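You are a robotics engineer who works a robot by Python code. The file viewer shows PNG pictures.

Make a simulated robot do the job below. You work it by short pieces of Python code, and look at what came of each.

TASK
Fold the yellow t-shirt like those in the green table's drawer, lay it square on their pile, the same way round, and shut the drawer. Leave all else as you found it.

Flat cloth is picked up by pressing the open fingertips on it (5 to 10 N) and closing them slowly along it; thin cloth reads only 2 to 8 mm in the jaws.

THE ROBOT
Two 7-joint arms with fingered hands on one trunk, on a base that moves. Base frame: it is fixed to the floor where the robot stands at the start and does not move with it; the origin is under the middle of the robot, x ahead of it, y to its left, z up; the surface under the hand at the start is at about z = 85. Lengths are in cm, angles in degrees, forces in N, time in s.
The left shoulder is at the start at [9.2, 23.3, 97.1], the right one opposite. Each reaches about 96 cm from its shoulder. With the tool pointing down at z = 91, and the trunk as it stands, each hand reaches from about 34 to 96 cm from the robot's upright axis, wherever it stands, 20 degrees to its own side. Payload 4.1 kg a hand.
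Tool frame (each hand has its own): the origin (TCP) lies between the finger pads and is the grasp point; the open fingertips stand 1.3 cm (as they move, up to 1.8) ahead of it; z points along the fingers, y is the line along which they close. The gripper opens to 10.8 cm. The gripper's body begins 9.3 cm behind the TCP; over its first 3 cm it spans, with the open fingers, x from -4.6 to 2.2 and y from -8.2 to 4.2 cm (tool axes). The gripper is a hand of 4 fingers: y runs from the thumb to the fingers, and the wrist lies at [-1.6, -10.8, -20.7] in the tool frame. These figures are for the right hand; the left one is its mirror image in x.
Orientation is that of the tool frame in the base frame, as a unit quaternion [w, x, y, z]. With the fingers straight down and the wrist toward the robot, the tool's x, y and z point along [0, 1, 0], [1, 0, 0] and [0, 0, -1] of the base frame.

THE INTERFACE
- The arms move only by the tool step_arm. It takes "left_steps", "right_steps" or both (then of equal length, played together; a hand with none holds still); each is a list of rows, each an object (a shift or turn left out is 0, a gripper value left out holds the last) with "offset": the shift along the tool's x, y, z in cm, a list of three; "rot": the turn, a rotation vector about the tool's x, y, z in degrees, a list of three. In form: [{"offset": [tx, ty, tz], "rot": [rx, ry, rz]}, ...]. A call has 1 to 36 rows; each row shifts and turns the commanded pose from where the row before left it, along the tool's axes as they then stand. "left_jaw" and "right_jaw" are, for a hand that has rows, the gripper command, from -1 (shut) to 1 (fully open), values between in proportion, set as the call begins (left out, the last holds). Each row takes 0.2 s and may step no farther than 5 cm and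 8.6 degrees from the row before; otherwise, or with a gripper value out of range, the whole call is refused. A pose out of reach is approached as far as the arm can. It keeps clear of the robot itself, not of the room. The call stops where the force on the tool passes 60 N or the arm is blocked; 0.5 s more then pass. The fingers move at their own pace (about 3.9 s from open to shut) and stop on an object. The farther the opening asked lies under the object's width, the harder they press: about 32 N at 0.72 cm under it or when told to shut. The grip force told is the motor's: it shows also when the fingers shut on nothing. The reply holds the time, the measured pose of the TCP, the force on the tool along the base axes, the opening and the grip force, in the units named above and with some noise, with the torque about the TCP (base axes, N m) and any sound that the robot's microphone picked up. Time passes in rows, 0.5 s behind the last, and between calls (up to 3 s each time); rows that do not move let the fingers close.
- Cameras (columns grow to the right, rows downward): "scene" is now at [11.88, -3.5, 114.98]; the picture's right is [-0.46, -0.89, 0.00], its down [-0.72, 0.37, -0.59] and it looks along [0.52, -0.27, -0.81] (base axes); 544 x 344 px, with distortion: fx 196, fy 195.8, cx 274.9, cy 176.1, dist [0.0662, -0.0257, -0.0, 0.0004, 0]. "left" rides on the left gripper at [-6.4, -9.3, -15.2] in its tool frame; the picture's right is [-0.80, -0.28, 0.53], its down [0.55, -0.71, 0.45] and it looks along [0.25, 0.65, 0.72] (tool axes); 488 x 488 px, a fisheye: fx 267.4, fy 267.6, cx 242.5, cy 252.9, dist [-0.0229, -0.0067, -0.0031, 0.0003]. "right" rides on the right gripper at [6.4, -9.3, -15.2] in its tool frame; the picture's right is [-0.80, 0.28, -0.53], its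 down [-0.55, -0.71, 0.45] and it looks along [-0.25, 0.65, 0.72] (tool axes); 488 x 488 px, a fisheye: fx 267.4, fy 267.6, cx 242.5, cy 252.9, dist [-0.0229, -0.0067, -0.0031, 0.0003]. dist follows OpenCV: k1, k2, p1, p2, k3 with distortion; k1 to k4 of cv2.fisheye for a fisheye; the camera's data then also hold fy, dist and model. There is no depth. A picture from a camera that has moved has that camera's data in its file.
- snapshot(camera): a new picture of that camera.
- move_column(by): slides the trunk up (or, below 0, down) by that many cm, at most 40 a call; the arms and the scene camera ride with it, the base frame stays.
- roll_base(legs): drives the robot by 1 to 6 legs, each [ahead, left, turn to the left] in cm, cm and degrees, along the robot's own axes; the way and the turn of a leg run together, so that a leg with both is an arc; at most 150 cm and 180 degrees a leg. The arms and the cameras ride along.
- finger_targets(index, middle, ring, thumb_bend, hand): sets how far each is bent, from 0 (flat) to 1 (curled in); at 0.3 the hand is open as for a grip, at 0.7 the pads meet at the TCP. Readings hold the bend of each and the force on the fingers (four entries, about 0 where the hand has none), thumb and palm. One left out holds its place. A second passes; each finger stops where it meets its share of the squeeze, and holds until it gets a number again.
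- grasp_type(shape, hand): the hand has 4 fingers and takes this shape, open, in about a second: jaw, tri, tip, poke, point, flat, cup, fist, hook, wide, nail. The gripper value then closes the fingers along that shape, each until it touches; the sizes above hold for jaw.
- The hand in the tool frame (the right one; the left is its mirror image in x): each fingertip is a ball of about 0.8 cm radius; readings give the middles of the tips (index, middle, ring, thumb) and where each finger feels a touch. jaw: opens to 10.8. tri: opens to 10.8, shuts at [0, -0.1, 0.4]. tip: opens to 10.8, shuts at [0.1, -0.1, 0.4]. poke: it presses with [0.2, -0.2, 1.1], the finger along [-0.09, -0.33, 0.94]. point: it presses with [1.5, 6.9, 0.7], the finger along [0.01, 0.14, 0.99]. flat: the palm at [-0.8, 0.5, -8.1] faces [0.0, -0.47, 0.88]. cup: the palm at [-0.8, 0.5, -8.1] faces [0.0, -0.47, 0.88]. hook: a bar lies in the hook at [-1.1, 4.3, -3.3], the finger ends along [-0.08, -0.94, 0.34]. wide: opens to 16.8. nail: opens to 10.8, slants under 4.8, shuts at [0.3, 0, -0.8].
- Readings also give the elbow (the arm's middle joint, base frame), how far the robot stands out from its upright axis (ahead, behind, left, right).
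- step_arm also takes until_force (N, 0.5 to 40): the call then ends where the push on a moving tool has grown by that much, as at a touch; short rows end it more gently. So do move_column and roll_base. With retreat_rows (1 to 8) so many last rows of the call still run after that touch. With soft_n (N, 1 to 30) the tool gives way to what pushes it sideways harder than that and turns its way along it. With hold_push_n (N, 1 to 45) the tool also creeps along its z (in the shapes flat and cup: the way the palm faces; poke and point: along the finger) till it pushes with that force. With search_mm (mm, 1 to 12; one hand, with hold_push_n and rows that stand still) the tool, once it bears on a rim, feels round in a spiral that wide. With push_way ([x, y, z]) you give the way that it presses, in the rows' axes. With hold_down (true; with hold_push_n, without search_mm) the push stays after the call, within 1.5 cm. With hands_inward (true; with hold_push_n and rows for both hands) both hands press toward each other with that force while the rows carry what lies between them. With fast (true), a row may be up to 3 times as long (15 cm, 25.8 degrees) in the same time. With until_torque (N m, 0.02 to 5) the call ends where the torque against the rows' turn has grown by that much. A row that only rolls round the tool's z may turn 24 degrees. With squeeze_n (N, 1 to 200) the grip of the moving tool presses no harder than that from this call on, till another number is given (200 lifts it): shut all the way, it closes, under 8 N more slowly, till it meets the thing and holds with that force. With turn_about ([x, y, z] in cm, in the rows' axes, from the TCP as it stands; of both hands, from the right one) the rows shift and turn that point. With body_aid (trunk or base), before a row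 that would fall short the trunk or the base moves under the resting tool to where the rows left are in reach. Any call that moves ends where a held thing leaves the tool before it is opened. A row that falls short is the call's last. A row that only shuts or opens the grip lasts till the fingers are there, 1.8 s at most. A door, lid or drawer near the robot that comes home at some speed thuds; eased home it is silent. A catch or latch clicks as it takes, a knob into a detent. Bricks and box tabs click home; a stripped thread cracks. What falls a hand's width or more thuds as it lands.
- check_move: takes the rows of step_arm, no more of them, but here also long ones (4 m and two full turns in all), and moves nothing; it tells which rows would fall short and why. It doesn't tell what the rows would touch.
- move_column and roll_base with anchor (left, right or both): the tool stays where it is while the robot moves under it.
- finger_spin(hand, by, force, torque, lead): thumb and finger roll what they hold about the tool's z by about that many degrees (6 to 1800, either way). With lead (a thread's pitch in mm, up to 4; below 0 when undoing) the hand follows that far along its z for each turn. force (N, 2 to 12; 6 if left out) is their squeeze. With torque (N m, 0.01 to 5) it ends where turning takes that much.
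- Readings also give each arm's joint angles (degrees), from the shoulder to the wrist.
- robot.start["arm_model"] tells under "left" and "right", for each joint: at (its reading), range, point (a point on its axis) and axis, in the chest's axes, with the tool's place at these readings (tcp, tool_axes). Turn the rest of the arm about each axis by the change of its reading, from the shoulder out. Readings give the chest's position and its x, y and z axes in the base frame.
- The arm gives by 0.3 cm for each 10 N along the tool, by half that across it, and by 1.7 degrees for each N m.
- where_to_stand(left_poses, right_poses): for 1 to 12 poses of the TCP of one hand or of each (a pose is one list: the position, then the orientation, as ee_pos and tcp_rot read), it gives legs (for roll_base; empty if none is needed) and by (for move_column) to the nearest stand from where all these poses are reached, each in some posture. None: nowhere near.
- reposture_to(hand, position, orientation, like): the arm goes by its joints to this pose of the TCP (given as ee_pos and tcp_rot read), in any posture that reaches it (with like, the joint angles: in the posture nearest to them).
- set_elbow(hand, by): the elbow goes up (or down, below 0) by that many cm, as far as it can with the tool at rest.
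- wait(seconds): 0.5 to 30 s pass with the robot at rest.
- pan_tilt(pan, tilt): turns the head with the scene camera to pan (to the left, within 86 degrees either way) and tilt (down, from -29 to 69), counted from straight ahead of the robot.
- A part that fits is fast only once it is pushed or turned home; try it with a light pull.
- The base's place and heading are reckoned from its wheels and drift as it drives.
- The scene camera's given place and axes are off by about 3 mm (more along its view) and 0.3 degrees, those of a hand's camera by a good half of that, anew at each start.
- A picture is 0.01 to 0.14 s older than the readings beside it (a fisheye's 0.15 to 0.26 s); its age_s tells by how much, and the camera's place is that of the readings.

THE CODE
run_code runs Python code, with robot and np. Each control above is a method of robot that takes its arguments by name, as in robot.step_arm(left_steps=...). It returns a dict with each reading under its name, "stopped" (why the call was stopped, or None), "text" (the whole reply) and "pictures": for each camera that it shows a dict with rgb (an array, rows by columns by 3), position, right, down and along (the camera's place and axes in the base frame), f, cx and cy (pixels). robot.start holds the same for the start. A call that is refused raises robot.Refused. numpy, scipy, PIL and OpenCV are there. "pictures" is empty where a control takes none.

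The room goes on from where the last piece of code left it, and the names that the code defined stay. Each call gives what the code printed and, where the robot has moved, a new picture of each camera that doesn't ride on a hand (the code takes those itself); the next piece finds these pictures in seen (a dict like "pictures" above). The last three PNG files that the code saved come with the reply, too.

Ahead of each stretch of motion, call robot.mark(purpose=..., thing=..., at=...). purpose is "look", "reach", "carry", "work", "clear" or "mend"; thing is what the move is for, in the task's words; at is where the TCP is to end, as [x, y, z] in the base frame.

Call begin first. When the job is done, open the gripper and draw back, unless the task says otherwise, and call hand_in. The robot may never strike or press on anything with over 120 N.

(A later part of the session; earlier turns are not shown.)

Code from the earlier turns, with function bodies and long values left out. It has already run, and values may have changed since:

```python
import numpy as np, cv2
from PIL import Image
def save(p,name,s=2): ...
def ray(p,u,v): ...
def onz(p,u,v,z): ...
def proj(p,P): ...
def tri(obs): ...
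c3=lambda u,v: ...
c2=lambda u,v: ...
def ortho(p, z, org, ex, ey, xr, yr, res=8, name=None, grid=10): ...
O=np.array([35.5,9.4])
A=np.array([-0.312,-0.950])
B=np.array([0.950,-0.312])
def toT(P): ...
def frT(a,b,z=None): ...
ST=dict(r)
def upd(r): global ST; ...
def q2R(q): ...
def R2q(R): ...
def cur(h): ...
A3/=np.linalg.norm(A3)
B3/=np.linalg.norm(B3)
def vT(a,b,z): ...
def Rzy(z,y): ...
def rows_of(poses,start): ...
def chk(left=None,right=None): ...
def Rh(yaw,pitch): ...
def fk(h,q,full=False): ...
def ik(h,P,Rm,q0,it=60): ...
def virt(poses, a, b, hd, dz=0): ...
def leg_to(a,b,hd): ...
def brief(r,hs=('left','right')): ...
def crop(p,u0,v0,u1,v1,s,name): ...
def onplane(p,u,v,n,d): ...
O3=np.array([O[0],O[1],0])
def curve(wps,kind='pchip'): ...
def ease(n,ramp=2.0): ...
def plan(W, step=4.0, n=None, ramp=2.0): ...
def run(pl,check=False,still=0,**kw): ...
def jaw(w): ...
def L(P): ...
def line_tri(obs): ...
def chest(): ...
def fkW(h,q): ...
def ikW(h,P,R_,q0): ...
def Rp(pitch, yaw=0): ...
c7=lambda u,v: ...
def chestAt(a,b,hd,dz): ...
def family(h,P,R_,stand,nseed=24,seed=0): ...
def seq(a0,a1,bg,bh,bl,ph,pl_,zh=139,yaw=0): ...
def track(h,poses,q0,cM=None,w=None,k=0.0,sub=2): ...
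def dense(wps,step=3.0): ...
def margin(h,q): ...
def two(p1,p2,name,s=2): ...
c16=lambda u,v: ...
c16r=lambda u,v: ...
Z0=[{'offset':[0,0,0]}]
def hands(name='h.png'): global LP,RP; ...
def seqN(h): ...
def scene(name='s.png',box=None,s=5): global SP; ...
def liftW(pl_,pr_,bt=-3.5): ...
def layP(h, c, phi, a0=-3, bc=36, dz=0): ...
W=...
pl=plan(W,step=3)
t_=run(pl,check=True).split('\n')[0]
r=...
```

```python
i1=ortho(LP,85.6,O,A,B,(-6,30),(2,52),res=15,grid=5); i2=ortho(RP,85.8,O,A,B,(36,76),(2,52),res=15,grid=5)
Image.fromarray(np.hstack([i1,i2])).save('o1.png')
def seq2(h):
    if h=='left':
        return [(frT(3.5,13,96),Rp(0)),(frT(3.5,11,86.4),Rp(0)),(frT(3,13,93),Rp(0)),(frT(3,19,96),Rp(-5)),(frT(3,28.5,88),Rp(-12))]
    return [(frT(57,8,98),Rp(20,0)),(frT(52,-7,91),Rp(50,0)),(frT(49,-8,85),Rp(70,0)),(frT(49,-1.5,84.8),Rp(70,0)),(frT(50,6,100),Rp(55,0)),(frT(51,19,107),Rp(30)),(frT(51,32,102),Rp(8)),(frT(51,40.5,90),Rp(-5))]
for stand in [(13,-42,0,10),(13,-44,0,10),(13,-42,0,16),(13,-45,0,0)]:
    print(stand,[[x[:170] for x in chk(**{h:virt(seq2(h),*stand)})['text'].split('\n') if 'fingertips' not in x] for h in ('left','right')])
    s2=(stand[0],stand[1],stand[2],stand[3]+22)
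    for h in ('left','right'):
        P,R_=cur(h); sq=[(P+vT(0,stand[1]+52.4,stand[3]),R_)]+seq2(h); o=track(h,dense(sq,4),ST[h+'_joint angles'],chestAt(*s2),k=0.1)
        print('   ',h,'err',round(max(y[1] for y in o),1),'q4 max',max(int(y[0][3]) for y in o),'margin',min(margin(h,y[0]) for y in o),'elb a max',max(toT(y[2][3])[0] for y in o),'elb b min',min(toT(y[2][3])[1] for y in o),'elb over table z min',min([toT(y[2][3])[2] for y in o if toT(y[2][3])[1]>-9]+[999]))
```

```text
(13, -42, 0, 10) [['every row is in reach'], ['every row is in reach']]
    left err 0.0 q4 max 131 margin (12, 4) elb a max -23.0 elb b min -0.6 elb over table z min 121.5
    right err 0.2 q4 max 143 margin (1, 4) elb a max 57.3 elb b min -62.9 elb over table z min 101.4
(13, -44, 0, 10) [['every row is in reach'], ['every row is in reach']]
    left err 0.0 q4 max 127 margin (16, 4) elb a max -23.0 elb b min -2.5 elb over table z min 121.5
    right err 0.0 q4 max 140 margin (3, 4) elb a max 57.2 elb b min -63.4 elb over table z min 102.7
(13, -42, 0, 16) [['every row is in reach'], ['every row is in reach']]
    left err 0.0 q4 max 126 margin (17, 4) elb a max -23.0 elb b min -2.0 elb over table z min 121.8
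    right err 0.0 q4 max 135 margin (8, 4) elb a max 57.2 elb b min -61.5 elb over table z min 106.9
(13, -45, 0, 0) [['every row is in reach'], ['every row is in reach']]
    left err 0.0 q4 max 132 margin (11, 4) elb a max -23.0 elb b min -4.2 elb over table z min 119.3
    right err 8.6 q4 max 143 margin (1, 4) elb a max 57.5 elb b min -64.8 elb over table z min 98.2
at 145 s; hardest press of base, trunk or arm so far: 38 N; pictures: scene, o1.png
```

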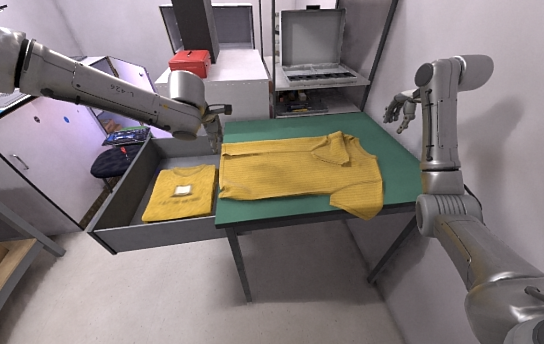

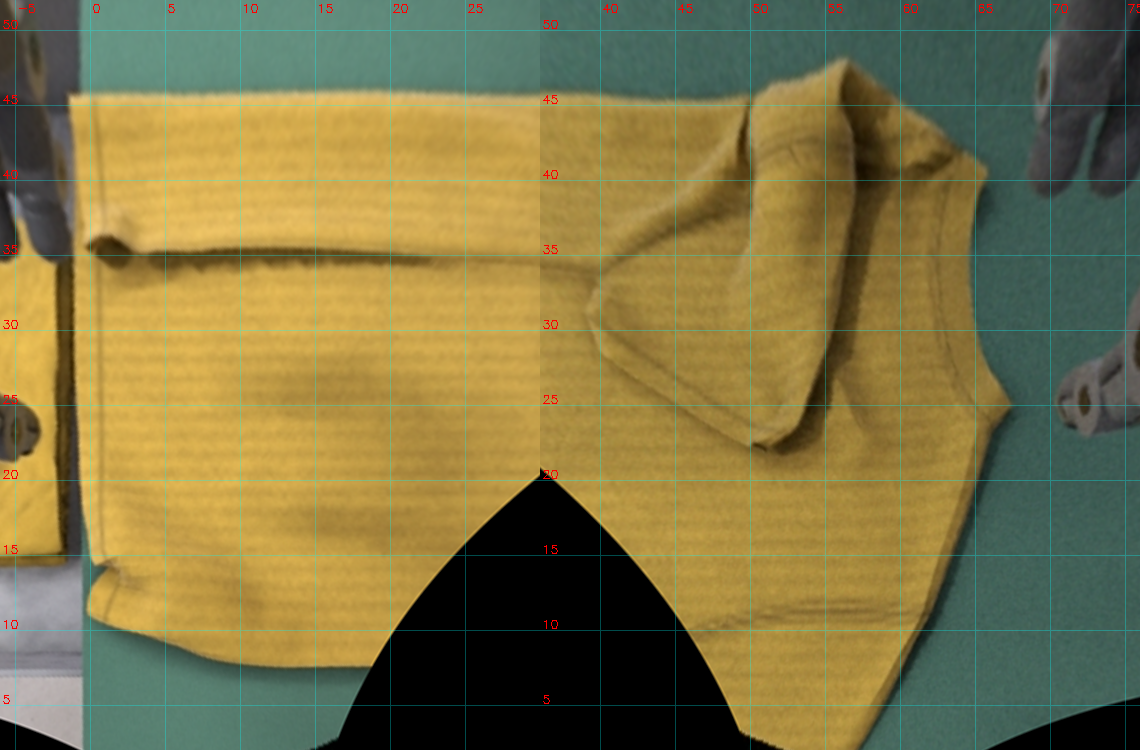

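```python
robot.mark(purpose='reach',thing="yellow t-shirt",at=L(frT(3.3,11.6,86.4)))
r=upd(robot.move_column(by=16))
r=upd(robot.roll_base(legs=[leg_to(13,-43,0)])); brief(r)
scene(box=(170,90,450,270),s=5); ortho(SP,85.6,O,A,B,(-8,85),(-10,60),res=11,grid=5,name='o1.png')
W={'left':[(frT(2.6,21,105),Rp(0)),(frT(3.0,15,98),Rp(0)),(frT(3.3,12.2,93),Rp(0)),(frT(3.3,11.6,89.5),Rp(0))],
   'right':[(frT(60,13,103),Rp(15,0)),(frT(55,-1,94),Rp(38,0)),(frT(50.5,-8,88.5),Rp(58,0)),(frT(49,-9,85),Rp(72,0))]}
pl=plan(W,step=4.2); t_=run(pl,check=True).split('\n')[0]; print(len(pl['left']),t_)
for h in W:
    o=track(h,pl[h],ST[h+'_joint angles'],k=0.1); print('  ',h,[int(y[0][3]) for y in o],toT(o[-1][2][3]))
```

```text
t 149.0 stopped None
left T [  2.1  30.5 117. ] F [-0.5, -2.2, 2.2] w 4.93 g 0.1 ff [0.0, 0.0, 0.0, 0.0, 0.1, 0.0] q [114.4, 47.2, -121.4, 104.1, 66.9, -43.5, 94.3] elb [-22.3  -2.1 153.1]
right T [ 64.1  29.4 120. ] F [-0.7, -0.6, -0.3] w 4.86 g 0.1 ff [0.1, 0.0, 0.0, 0.0, 0.0, 0.0] q [46.2, 36.6, 15.4, 88.2, 30.1, -98.7, -1.9] elb [ 56.4  -6.5 116.1]
base T [ 12.9 -43.1] -0.0 chest z 132.96 {}
17 every row is in reach
   left [104, 106, 109, 112, 115, 117, 118, 120, 121, 122, 123, 123, 123, 122, 121, 119, 119] [-30.6  -4.6 119.4]
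   right [90, 95, 102, 109, 114, 119, 124, 128, 132, 133, 133, 131, 128, 120, 111, 104, 100] [ 55.6 -55.6 105.4]
at 149 s; hardest press of base, trunk or arm so far: 38 N; pictures: scene, s.png, o1.png
```

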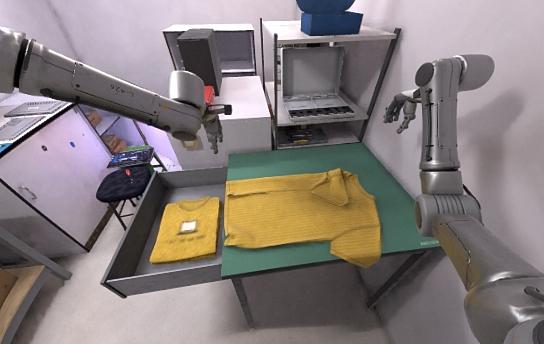

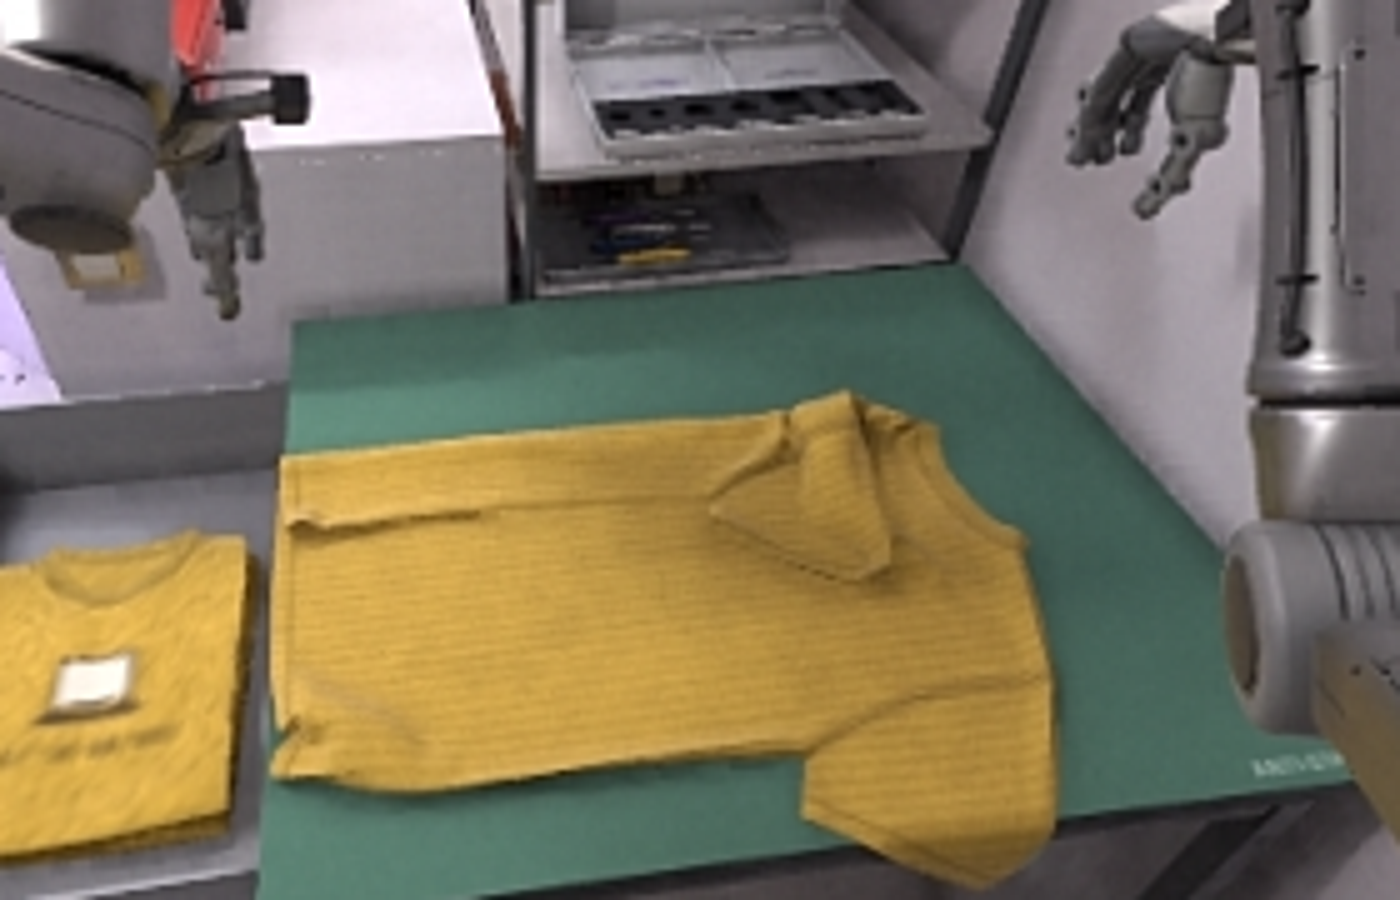

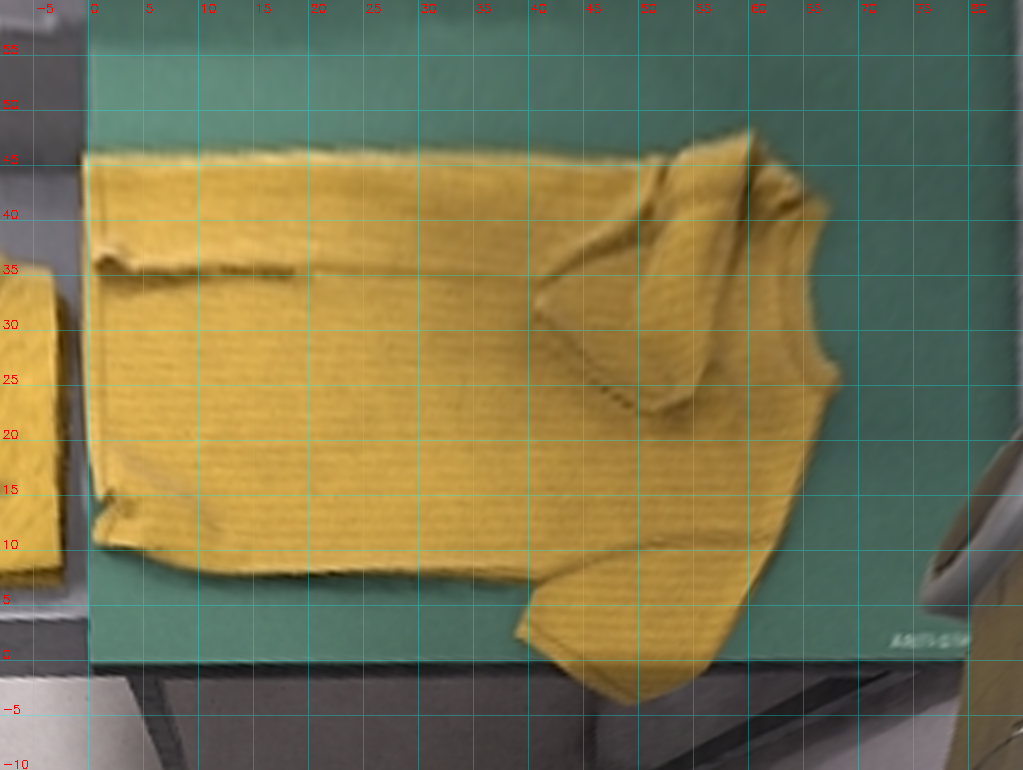

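```python
r=run(pl,right_jaw=jaw(8)); brief(r); print(r['stands out'])
hands()
ortho(LP,85.7,O,A,B,(-5,20),(0,25),res=24,grid=5,name='o1.png');
```

```text
t 153.6 stopped None
left T [ 3.4 11.6 89.5] F [-0.9, 1.3, 0.8] w 4.93 g 0.2 ff [0.0, 0.0, 0.0, 0.0, 0.1, 0.0] q [82.3, 40.4, -125.5, 119.1, 16.7, -64.7, 132.6] elb [-24.5   1.6 132.1]
right T [49.1 -9.  85. ] F [-3.2, 1.3, 6.3] w 8.06 g 0.0 ff [0.1, 0.1, 0.0, 0.1, 0.1, 0.1] q [-35.8, 29.3, -24.9, 100.2, 35.6, 56.8, -20.2] elb [ 52.7 -57.1 104.4]
base T [ 12.9 -43.1] -0.0 chest z 132.85 {}
[62.0, 29.0, 45.0, 47.0]
at 154 s; hardest press of base, trunk or arm so far: 38 N; pictures: scene, h.png, o1.png
```

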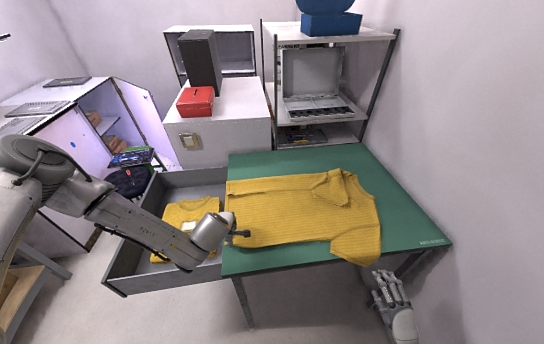

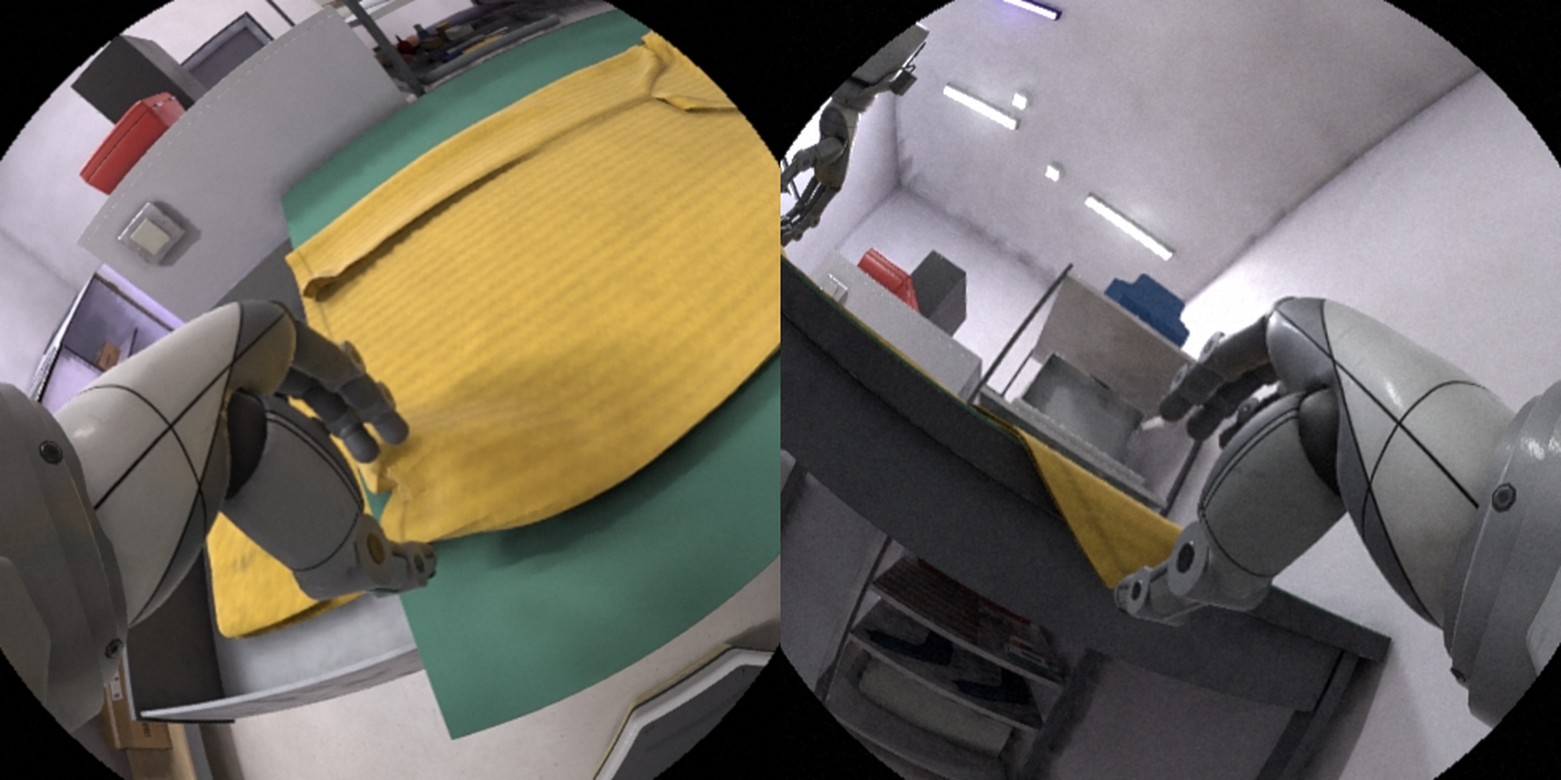

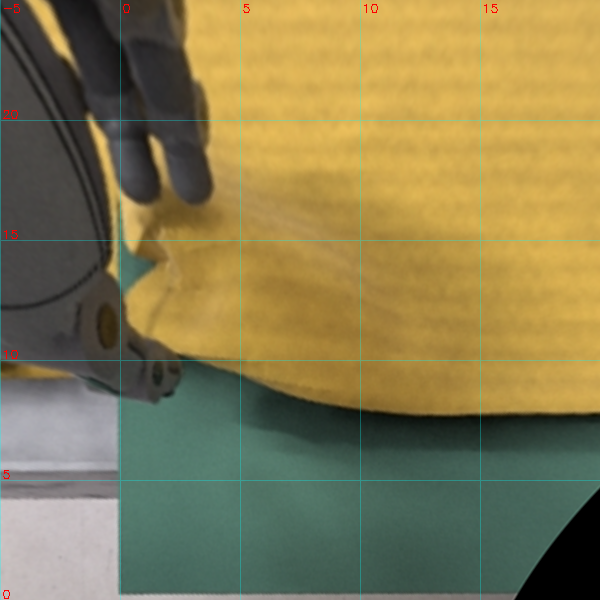

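```python
cS=lambda u,v,box=(170,90),s=5:(box[0]+(u+.5)/s-.5,box[1]+(v+.5)/s-.5)
X,e=tri([(SP,*cS(980,888)),(RP,*c16r(1116,592))]); print(toT(X),e)
print([toT(onplane(RP,*c16r(1116,592),B3,O3@B3+b_)).tolist() for b_ in (-1,-2,-3)])
crop(RP,130,240,290,400,6,'a.png')
P,R_=cur('right'); print([toT(P+R_.apply(t)).tolist() for t in ST['right_fingertips']])
```

```text
[51.9 -1.9 79.8] [0.03, 0.03]
[[52.3, -1.0, 79.8], [51.9, -2.0, 79.8], [51.5, -3.0, 79.9]]
[[48.2, -7.0, 89.3], [49.9, -7.2, 89.4], [51.9, -7.6, 89.5], [49.5, -10.2, 80.3]]
at 154 s; hardest press of base, trunk or arm so far: 38 N; pictures: a.png
```

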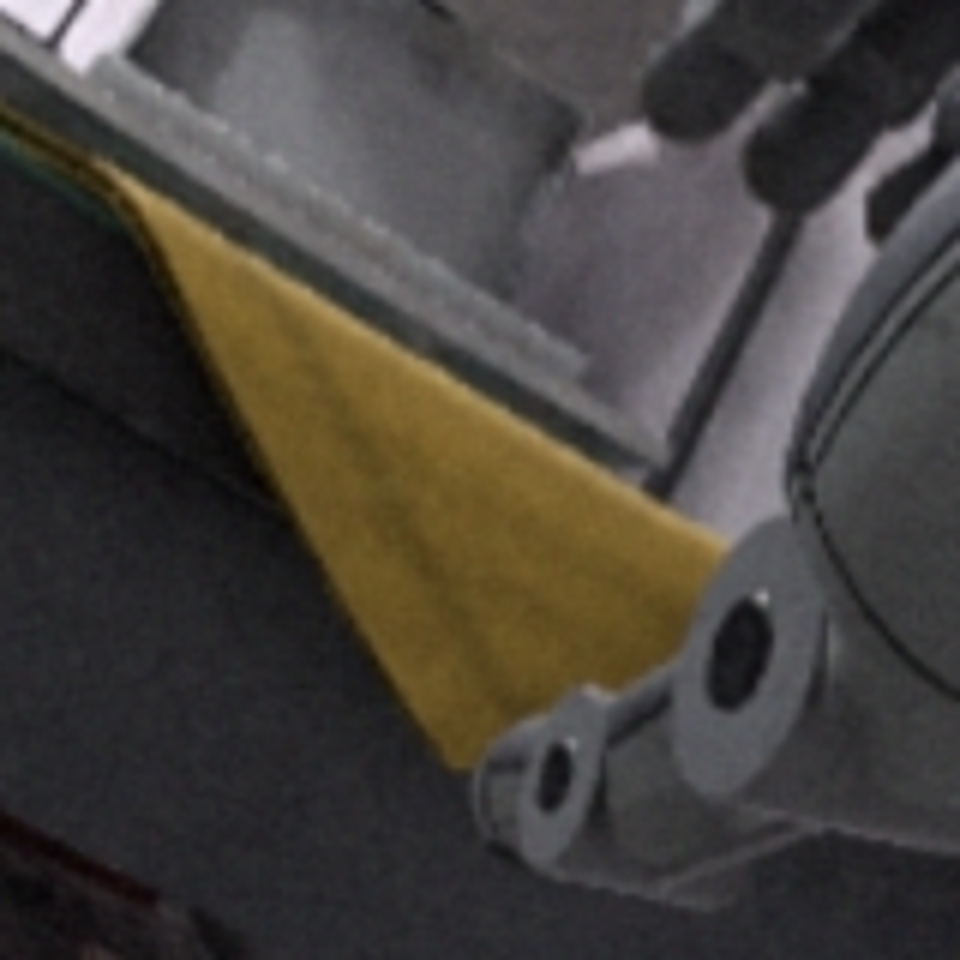

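```python
W={'left':[(frT(3.4,11.6,88.3),Rp(0)),(frT(3.4,11.6,87.2),Rp(0))],'right':[(frT(51.2,-6,83.2),Rp(84,0)),(frT(51.5,-0.4,83.1),Rp(86,0))]}
pl=plan(W,step=2.4); t_=run(pl,check=True); print(t_)
if t_.startswith('every'):
    robot.mark(purpose='reach',thing="yellow t-shirt",at=L(frT(51.4,-2.2,85.4)))
    r=run(pl,right_jaw=jaw(9)); brief(r)
    P,R_=cur('right'); print([toT(P+R_.apply(t)).tolist() for t in ST['right_fingertips']])
    hands()
```

```text
every row is in reach
left fingertips at the last pose, as now bent (base frame): [[48.3, 0.8, 86.8], [48.9, 2.5, 86.8], [49.4, 4.3, 87.2], [42.4, 3.9, 86.8]]
right fingertips at the last pose, as now bent (base frame): [[20.1, -38.8, 87.9], [19.5, -40.4, 87.8], [18.5, -42.1, 87.9], [18.9, -39.9, 78.3]]
t 155.3 stopped None
left T [ 3.3 11.6 87.2] F [-0.2, -0.7, 2.6] w 4.93 g 0.1 ff [0.0, 0.0, 0.1, 0.0, 0.0, 0.1] q [78.7, 39.1, -124.7, 116.1, 15.2, -65.0, 132.3] elb [-24.4   1.3 129.7]
right T [51.5 -0.4 83.1] F [-5.6, 0.3, 5.9] w 9.15 g 0.1 ff [0.1, 0.0, 0.1, 0.0, 0.0, 0.0] q [-16.9, 26.1, -27.3, 74.6, 33.6, 75.9, -12.5] elb [ 52.2 -45.2  98.9]
base T [ 12.9 -43.1] -0.0 chest z 133.0 {}
[[50.6, 0.5, 88.2], [52.3, 0.4, 88.4], [54.2, -0.1, 88.4], [52.1, -0.5, 77.9]]
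at 155 s; hardest press of base, trunk or arm so far: 38 N; pictures: scene, h.png
```

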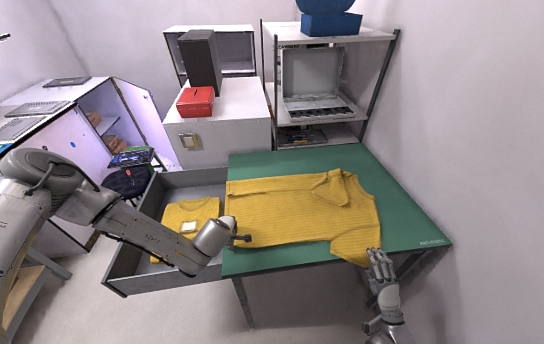

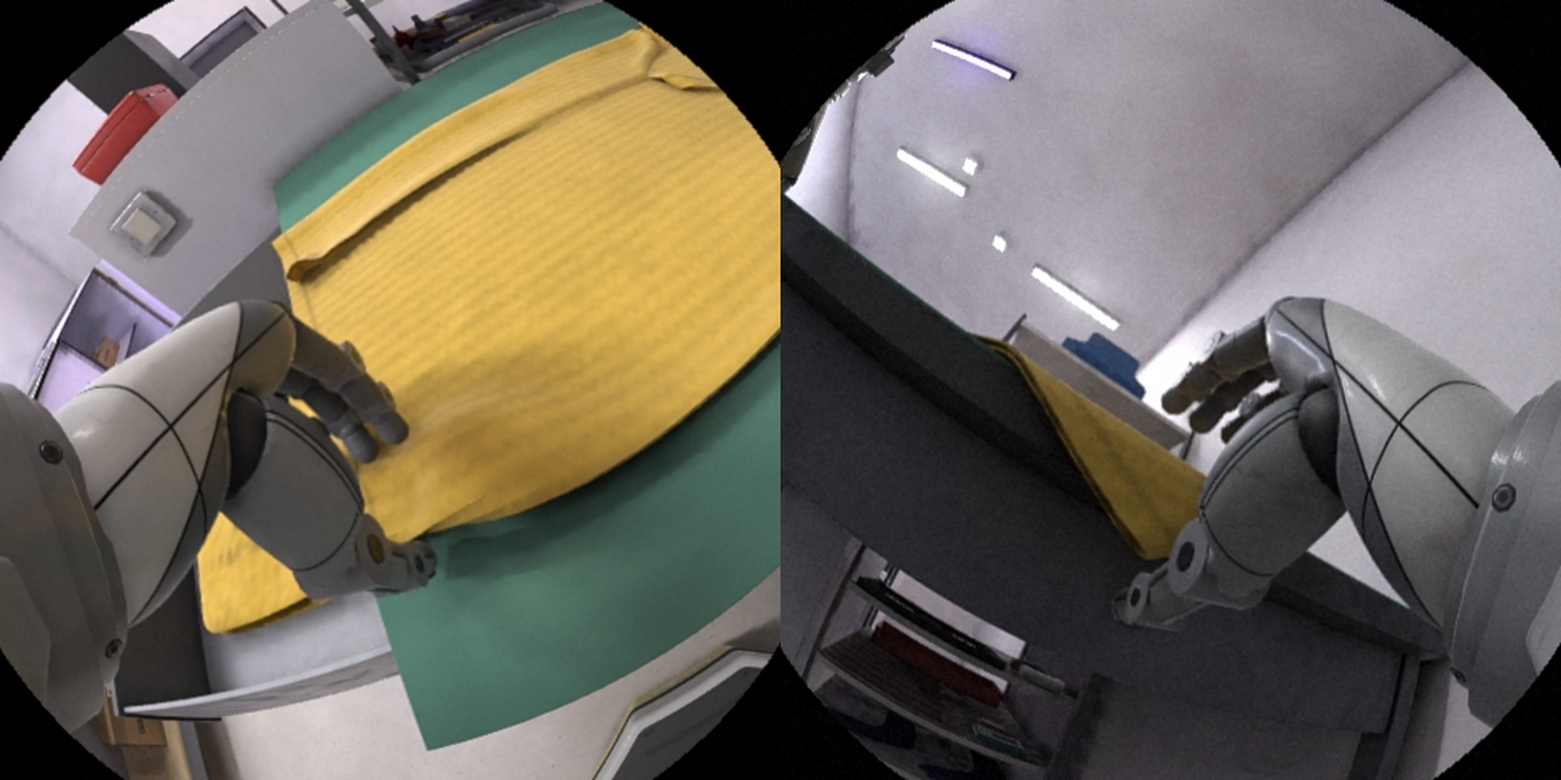

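```python
Rr=cur('right')[1]
ps=[(frT(51.4,np.interp(i,[0,6,13],[-0.4,-1.4,-2.2]),np.interp(i,[0,6,13],[83.1,84.0,85.4])),Rr) for i in range(1,15)]
robot.mark(purpose='work',thing="yellow t-shirt",at=L(ps[-1][0]))
r=run({'right':ps},still=3,right_jaw=-1); brief(r,('right',)); print(r['right_fingertips'])
r=upd(robot.step_arm(left_steps=[{'offset':[0,0,0.35]}]*2+Z0*5,hold_push_n=7)); brief(r,('left',))
r=upd(robot.step_arm(left_steps=Z0*2,hold_push_n=7,left_jaw=-1)); brief(r); print(r['left_fingertips'])
hands()
```

```text
t 159.2 stopped None
right T [51.4 -2.2 85.4] F [-3.6, 0.8, 4.2] w 0.0 g 31.5 ff [0.0, 0.0, 0.1, 0.1, 0.1, 0.0] q [-21.3, 28.0, -26.5, 82.6, 34.0, 73.1, -14.4] elb [ 53.2 -48.  100.1]
base T [ 12.9 -43.1] -0.0 chest z 132.94 {}
[[0.92, 0.28, 0.51], [-1.25, -0.03, 0.51], [-2.7, -0.05, -0.04], [0.06, -0.85, 0.41]]
t 161.3 stopped None
left T [ 3.3 11.6 86.6] F [2.4, 0.3, 6.0] w 4.99 g 0.1 ff [0.0, 0.1, 0.1, 0.1, 0.0, 0.0] q [77.9, 38.8, -124.6, 115.4, 14.5, -65.1, 132.5] elb [-24.3   1.4 129.1]
base T [ 12.9 -43.1] -0.0 chest z 132.94 {}
t 164.8 stopped None
left T [ 3.5 11.7 86.5] F [3.1, -1.3, 6.5] w 0.0 g 32.3 ff [0.0, 0.1, 0.0, 0.2, 0.0, 0.0] q [77.8, 38.8, -124.5, 115.0, 14.5, -64.7, 132.3] elb [-24.3   1.3 129. ]
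right T [51.4 -2.2 85.4] F [-3.7, 0.8, 4.1] w 0.0 g 31.9 ff [0.0, 0.1, 0.0, 0.1, 0.0, 0.0] q [-21.2, 28.0, -26.5, 82.5, 34.0, 73.1, -14.4] elb [ 53.2 -48.  100.1]
base T [ 12.9 -43.1] -0.0 chest z 132.94 {}
[[-0.33, 1.34, 0.37], [1.12, 0.31, 0.47], [2.7, 0.3, 0.02], [-0.17, -0.11, 0.2]]
at 165 s; hardest press of base, trunk or arm so far: 38 N; pictures: scene, h.png
```

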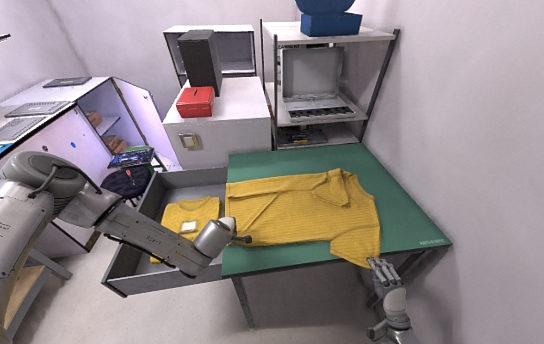

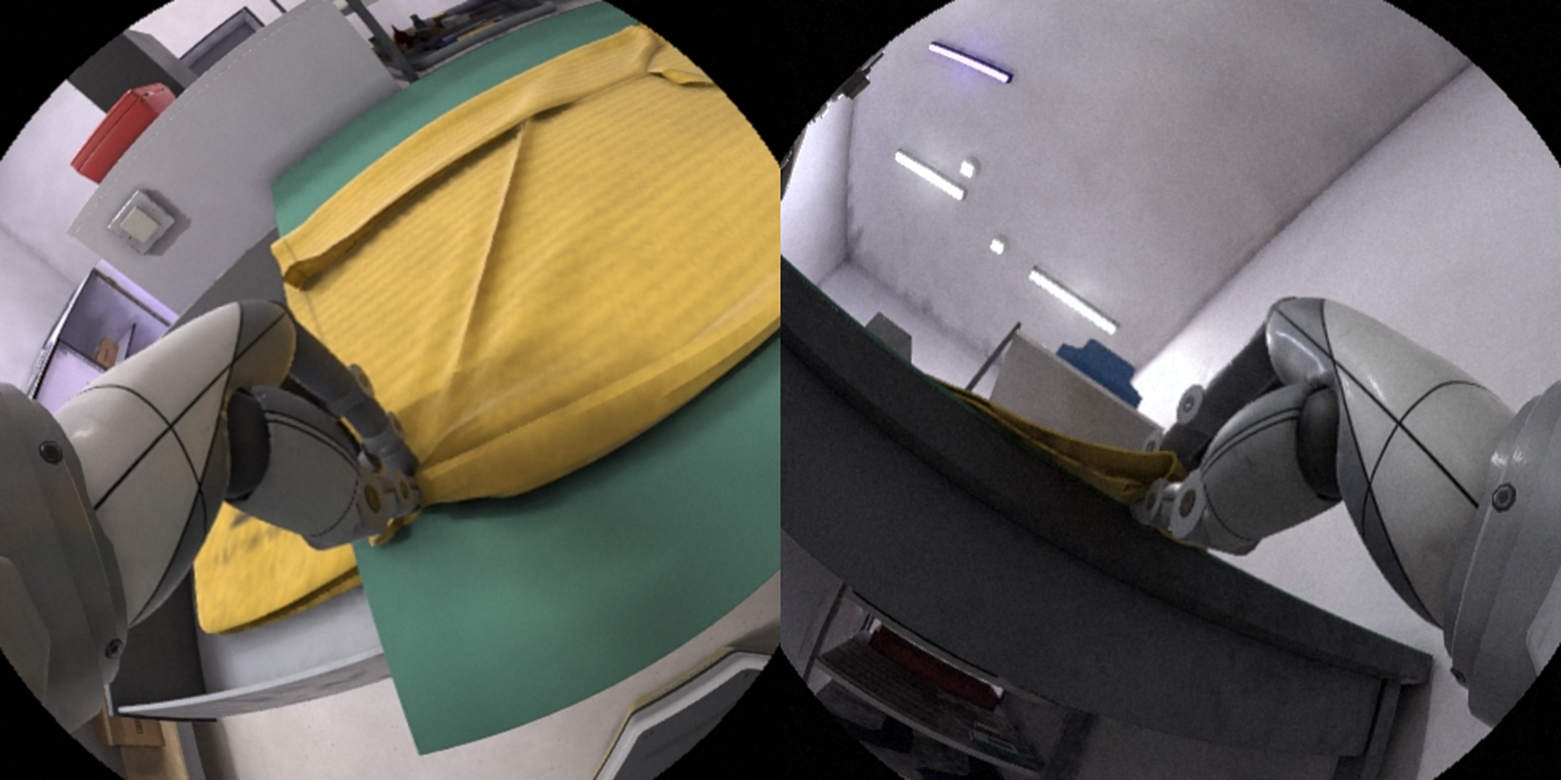

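```python
bk=18.8
def arc(a0,a1,Rr_,z0,z1,p0,p1,ths,shrink=0.95):
    out=[]
    for th in ths:
        t=th/180; k=1-(1-shrink)*np.sin(np.radians(th))
        out.append((frT(a0+(a1-a0)*t,bk-Rr_*k*np.cos(np.radians(th)),z0+(z1-z0)*t+Rr_*k*np.sin(np.radians(th))),Rp(p0+(p1-p0)*t)))
    return out
ths=[20,40,60,80,100,120,140,160,180]
AL=arc(3.5,3.3,7.2,86.5,87.6,0,-18,ths); AR=arc(51.4,52.0,20.6,85.4,90.0,86,-8,ths,shrink=0.9)
print([toT(x[0]).tolist() for x in AR])
plA=plan({'left':AL,'right':AR},step=3.2); print(len(plA['left']),run(plA,check=True))
o=track('right',plA['right'],ST['right_joint angles'],k=0.1); print([int(y[0][3]) for y in o],[int(toT(y[2][3])[0]) for y in o])
```

```text
[[51.5, 0.1, 92.7], [51.5, 4.0, 98.8], [51.6, 9.4, 103.2], [51.7, 15.6, 105.7], [51.7, 22.0, 106.2], [51.8, 28.2, 104.8], [51.9, 33.6, 101.4], [51.9, 37.5, 96.3], [52.0, 39.4, 90.0]]
21 every row is in reach
left fingertips at the last pose, as now bent (base frame): [[60.0, -2.5, 86.6], [59.6, -0.7, 86.8], [60.2, 0.7, 87.3], [58.8, -1.9, 87.2]]
right fingertips at the last pose, as now bent (base frame): [[57.2, -51.6, 89.5], [56.3, -53.2, 89.5], [55.8, -55.0, 90.0], [55.8, -52.0, 89.7]]
[86, 94, 105, 114, 122, 128, 131, 132, 131, 129, 124, 119, 112, 104, 96, 86, 76, 64, 50, 38, 30] [53, 54, 54, 54, 52, 46, 40, 39, 39, 40, 42, 43, 45, 46, 46, 47, 47, 46, 46, 45, 44]
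at 165 s; hardest press of base, trunk or arm so far: 38 N; pictures: scene
```

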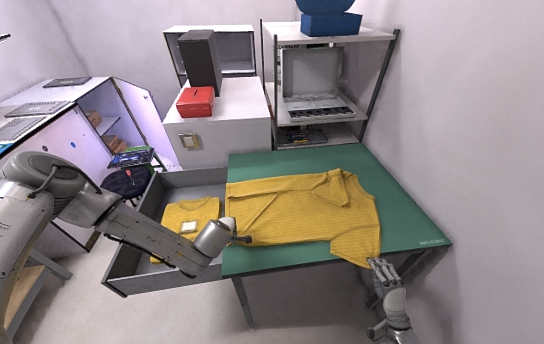

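```python
robot.mark(purpose='work',thing="yellow t-shirt",at=L(AL[-1][0]))
pl=plan({'left':AL[:5],'right':AR[:5]},step=3.2)
r=run(pl); brief(r); print(r['stands out'])
scene(box=(170,100,450,280),s=5); hands()
```

```text
t 167.9 stopped None
left T [ 3.3 19.9 93.7] F [-0.3, -0.4, 2.7] w 0.0 g 32.0 ff [0.1, 0.0, 0.1, 0.0, 0.1, 0.1] q [91.4, 40.3, -122.2, 107.7, 43.7, -47.5, 113.5] elb [-22.5   2.3 138.1]
right T [ 51.9  22.  106.2] F [-2.5, 0.7, 2.8] w 0.0 g 32.4 ff [0.0, 0.0, 0.0, 0.0, 0.1, 0.0] q [9.9, 18.0, 7.7, 120.3, 14.5, -59.9, 6.1] elb [ 48.9 -26.1  97.8]
base T [ 12.9 -43.1] -0.0 chest z 133.01 {}
[69.0, 29.0, 43.0, 44.0]
at 169 s; hardest press of base, trunk or arm so far: 38 N; pictures: scene, s.png, h.png
```

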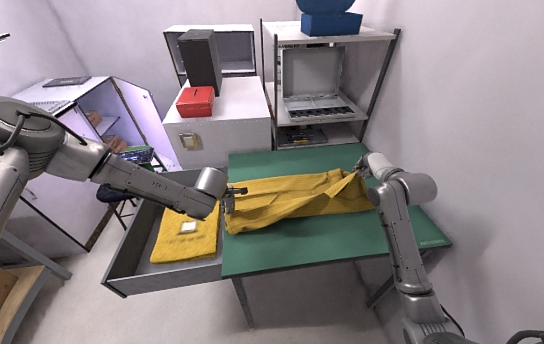

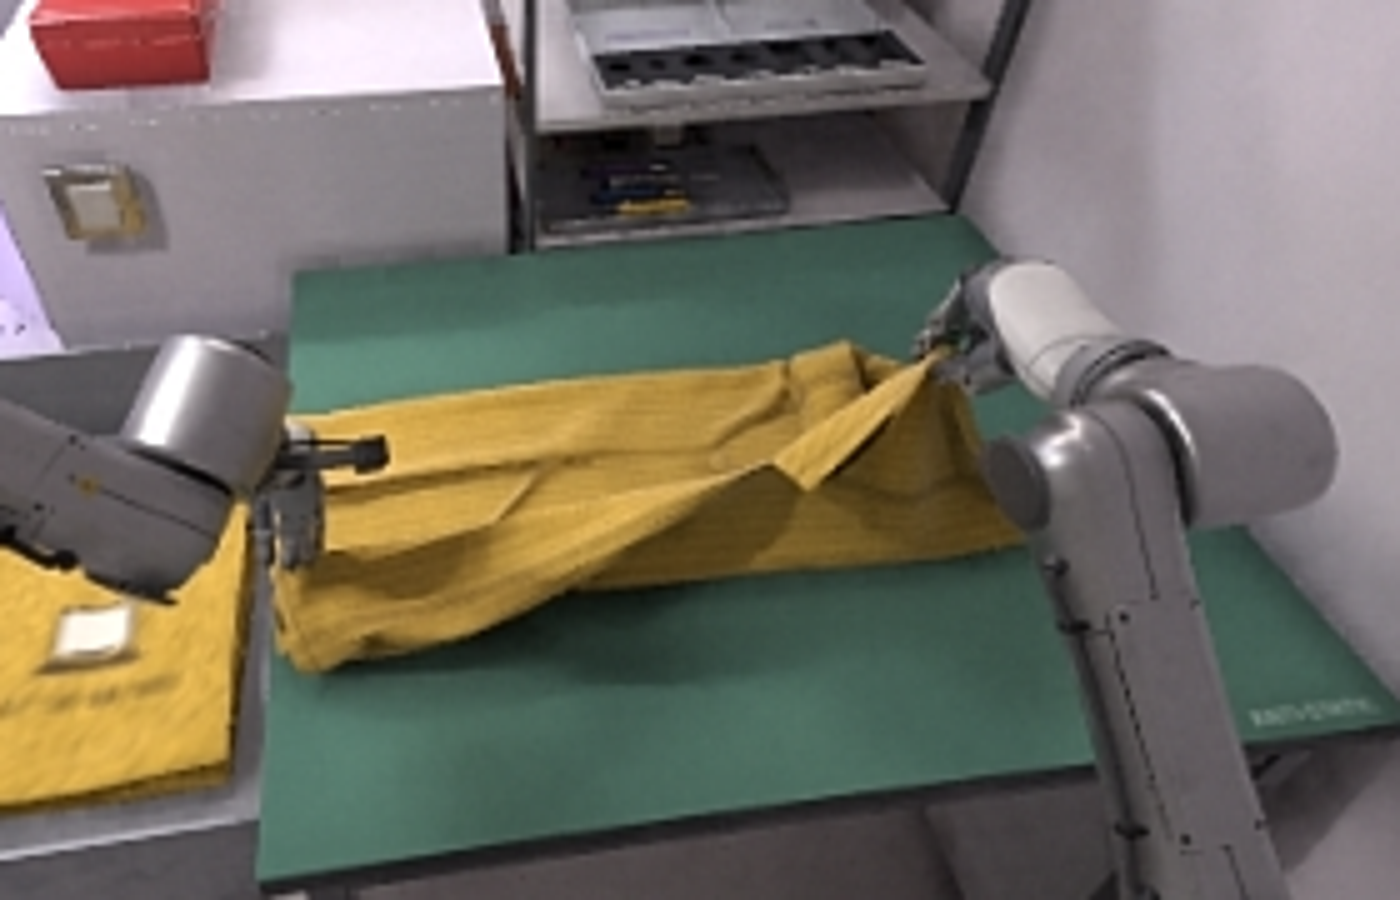

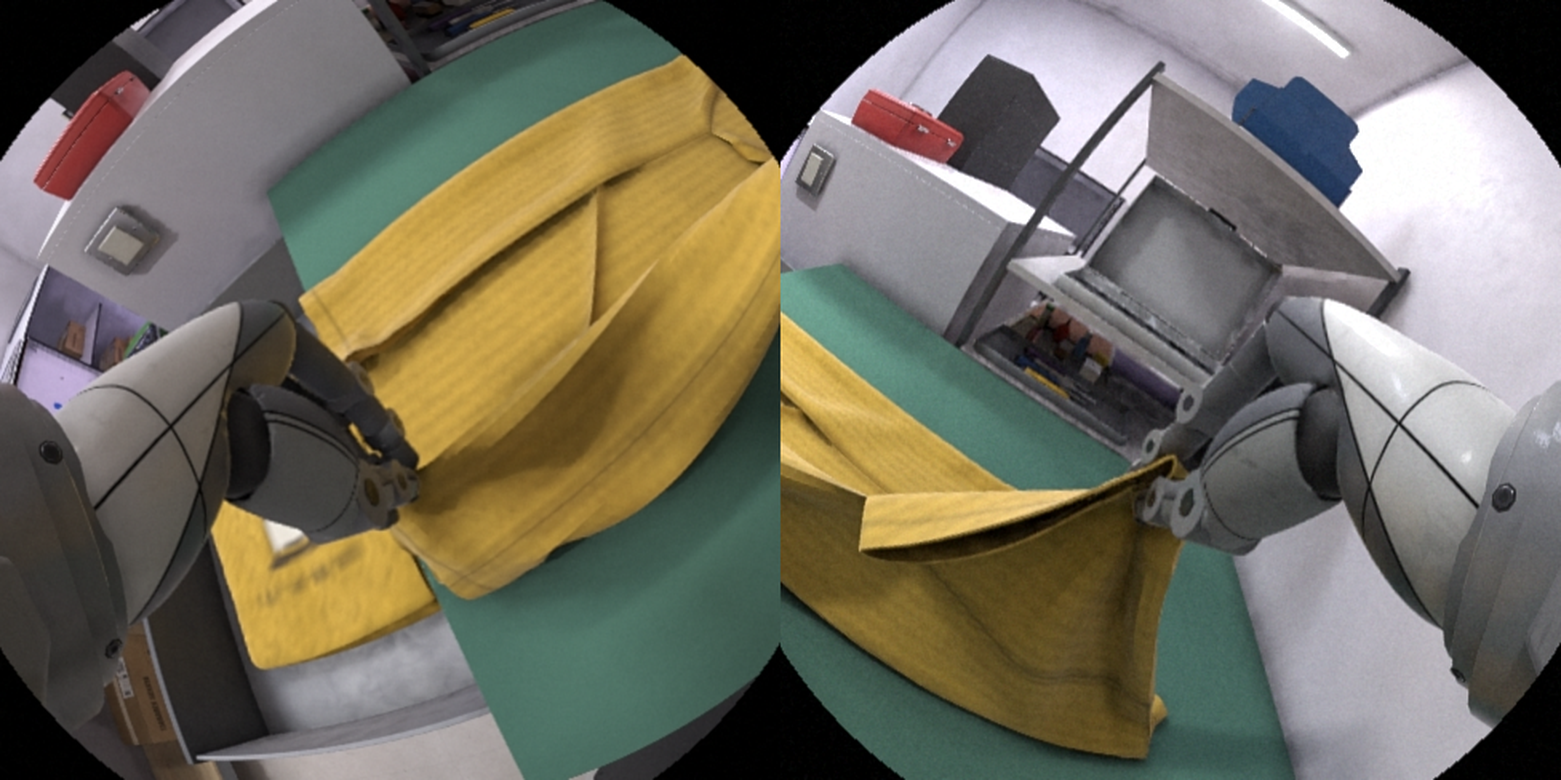

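```python
for n,uv in dict(h0=(398,535),h1=(430,570),h2=(463,598),seam=(478,592),seam2=(505,572)).items():
    print(n,[toT(onplane(LP,*c16(*uv),A3,O3@A3+a_)).tolist() for a_ in (0.5,2,3.5)])
X,e=tri([(SP,*cS(302,672,(170,100))),(LP,*c16(465,599))]); print('corner',toT(X),e)
crop(LP,220,270,420,400,6,'a.png'); ortho(SP,85.8,O,A,B,(-8,75),(0,55),res=12,grid=5,name='o1.png');
```

```text
h0 [[0.5, 19.3, 89.1], [2.0, 18.4, 92.5], [3.5, 17.4, 95.9]]
h1 [[0.5, 17.1, 86.9], [2.0, 16.5, 90.7], [3.5, 15.9, 94.4]]
h2 [[0.5, 14.9, 83.8], [2.0, 14.7, 88.0], [3.5, 14.4, 92.3]]
seam [[0.5, 15.1, 80.3], [2.0, 14.8, 85.2], [3.5, 14.5, 90.0]]
seam2 [[0.5, 16.2, 69.9], [2.0, 15.7, 76.4], [3.5, 15.3, 82.9]]
corner [ 2.2 14.5 86.8] [0.59, 0.59]
at 169 s; hardest press of base, trunk or arm so far: 38 N; pictures: a.png, o1.png
```

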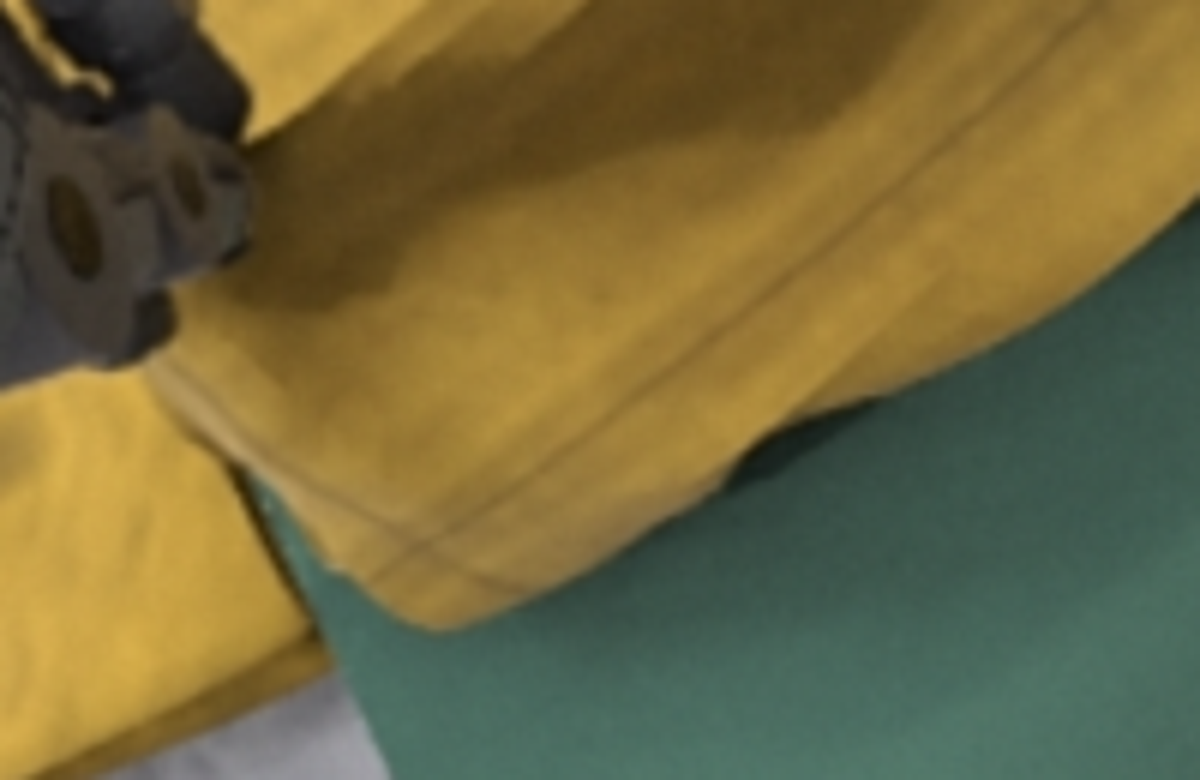

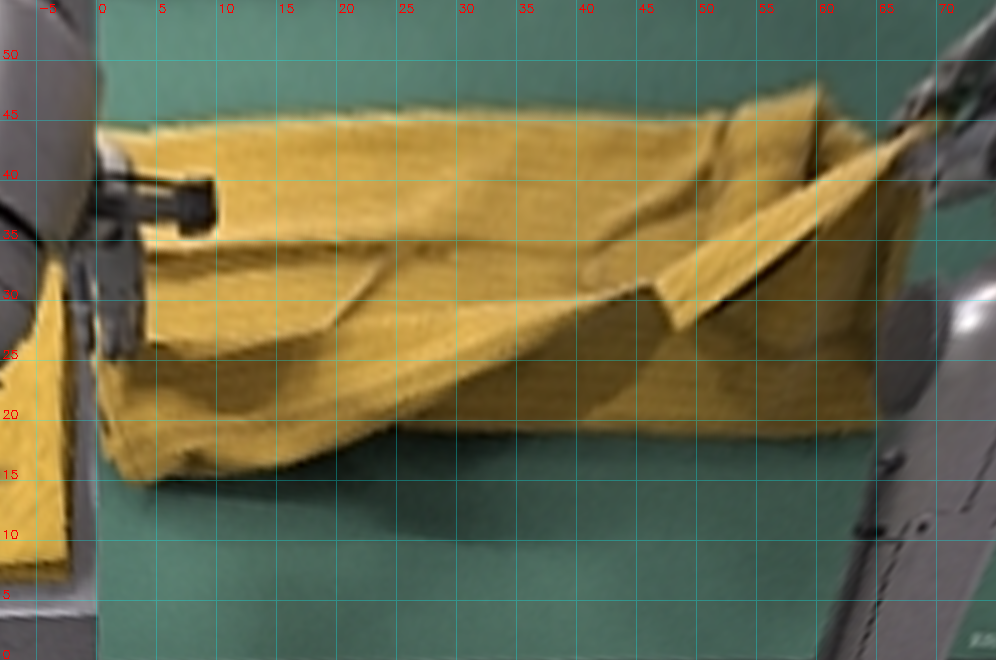

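```python
AL2=[(frT(2.9,24.5,94.3),Rp(-12)),(frT(2.6,28.5,93.4),Rp(-14)),(frT(2.4,31.8,91.3),Rp(-16)),(frT(2.3,33.6,88.6),Rp(-18))]
pl=plan({'left':AL2,'right':AR[5:]},step=2.6); t_=run(pl,check=True).split('\n')[0]; print(t_)
if t_.startswith('every'):
    robot.mark(purpose='work',thing="yellow t-shirt",at=L(AL2[-1][0]))
    r=run(pl); brief(r); print(r['stands out'])
    scene(box=(170,100,450,280),s=5); hands(); ortho(SP,85.8,O,A,B,(-8,75),(0,55),res=12,grid=5,name='o1.png')
```

```text
every row is in reach
t 172.3 stopped None
left T [ 2.4 33.6 88.5] F [-0.4, -0.1, 2.0] w 0.0 g 32.3 ff [0.0, 0.0, 0.1, 0.0, 0.0, 0.0] q [85.6, 24.1, -118.9, 63.1, 90.1, -37.1, 64.4] elb [-13.5   4.1 131. ]
right T [52.  39.3 90.1] F [-0.8, 0.2, -0.5] w 0.0 g 32.0 ff [0.1, 0.1, 0.0, 0.0, 0.0, 0.0] q [52.3, 22.2, -5.9, 39.2, 24.5, -61.9, 0.7] elb [ 45.7  -2.3 114.7]
base T [ 12.9 -43.1] -0.0 chest z 132.82 {}
[88.0, 29.0, 35.0, 44.0]
at 172 s; hardest press of base, trunk or arm so far: 38 N; pictures: scene, s.png, h.png, o1.png
```

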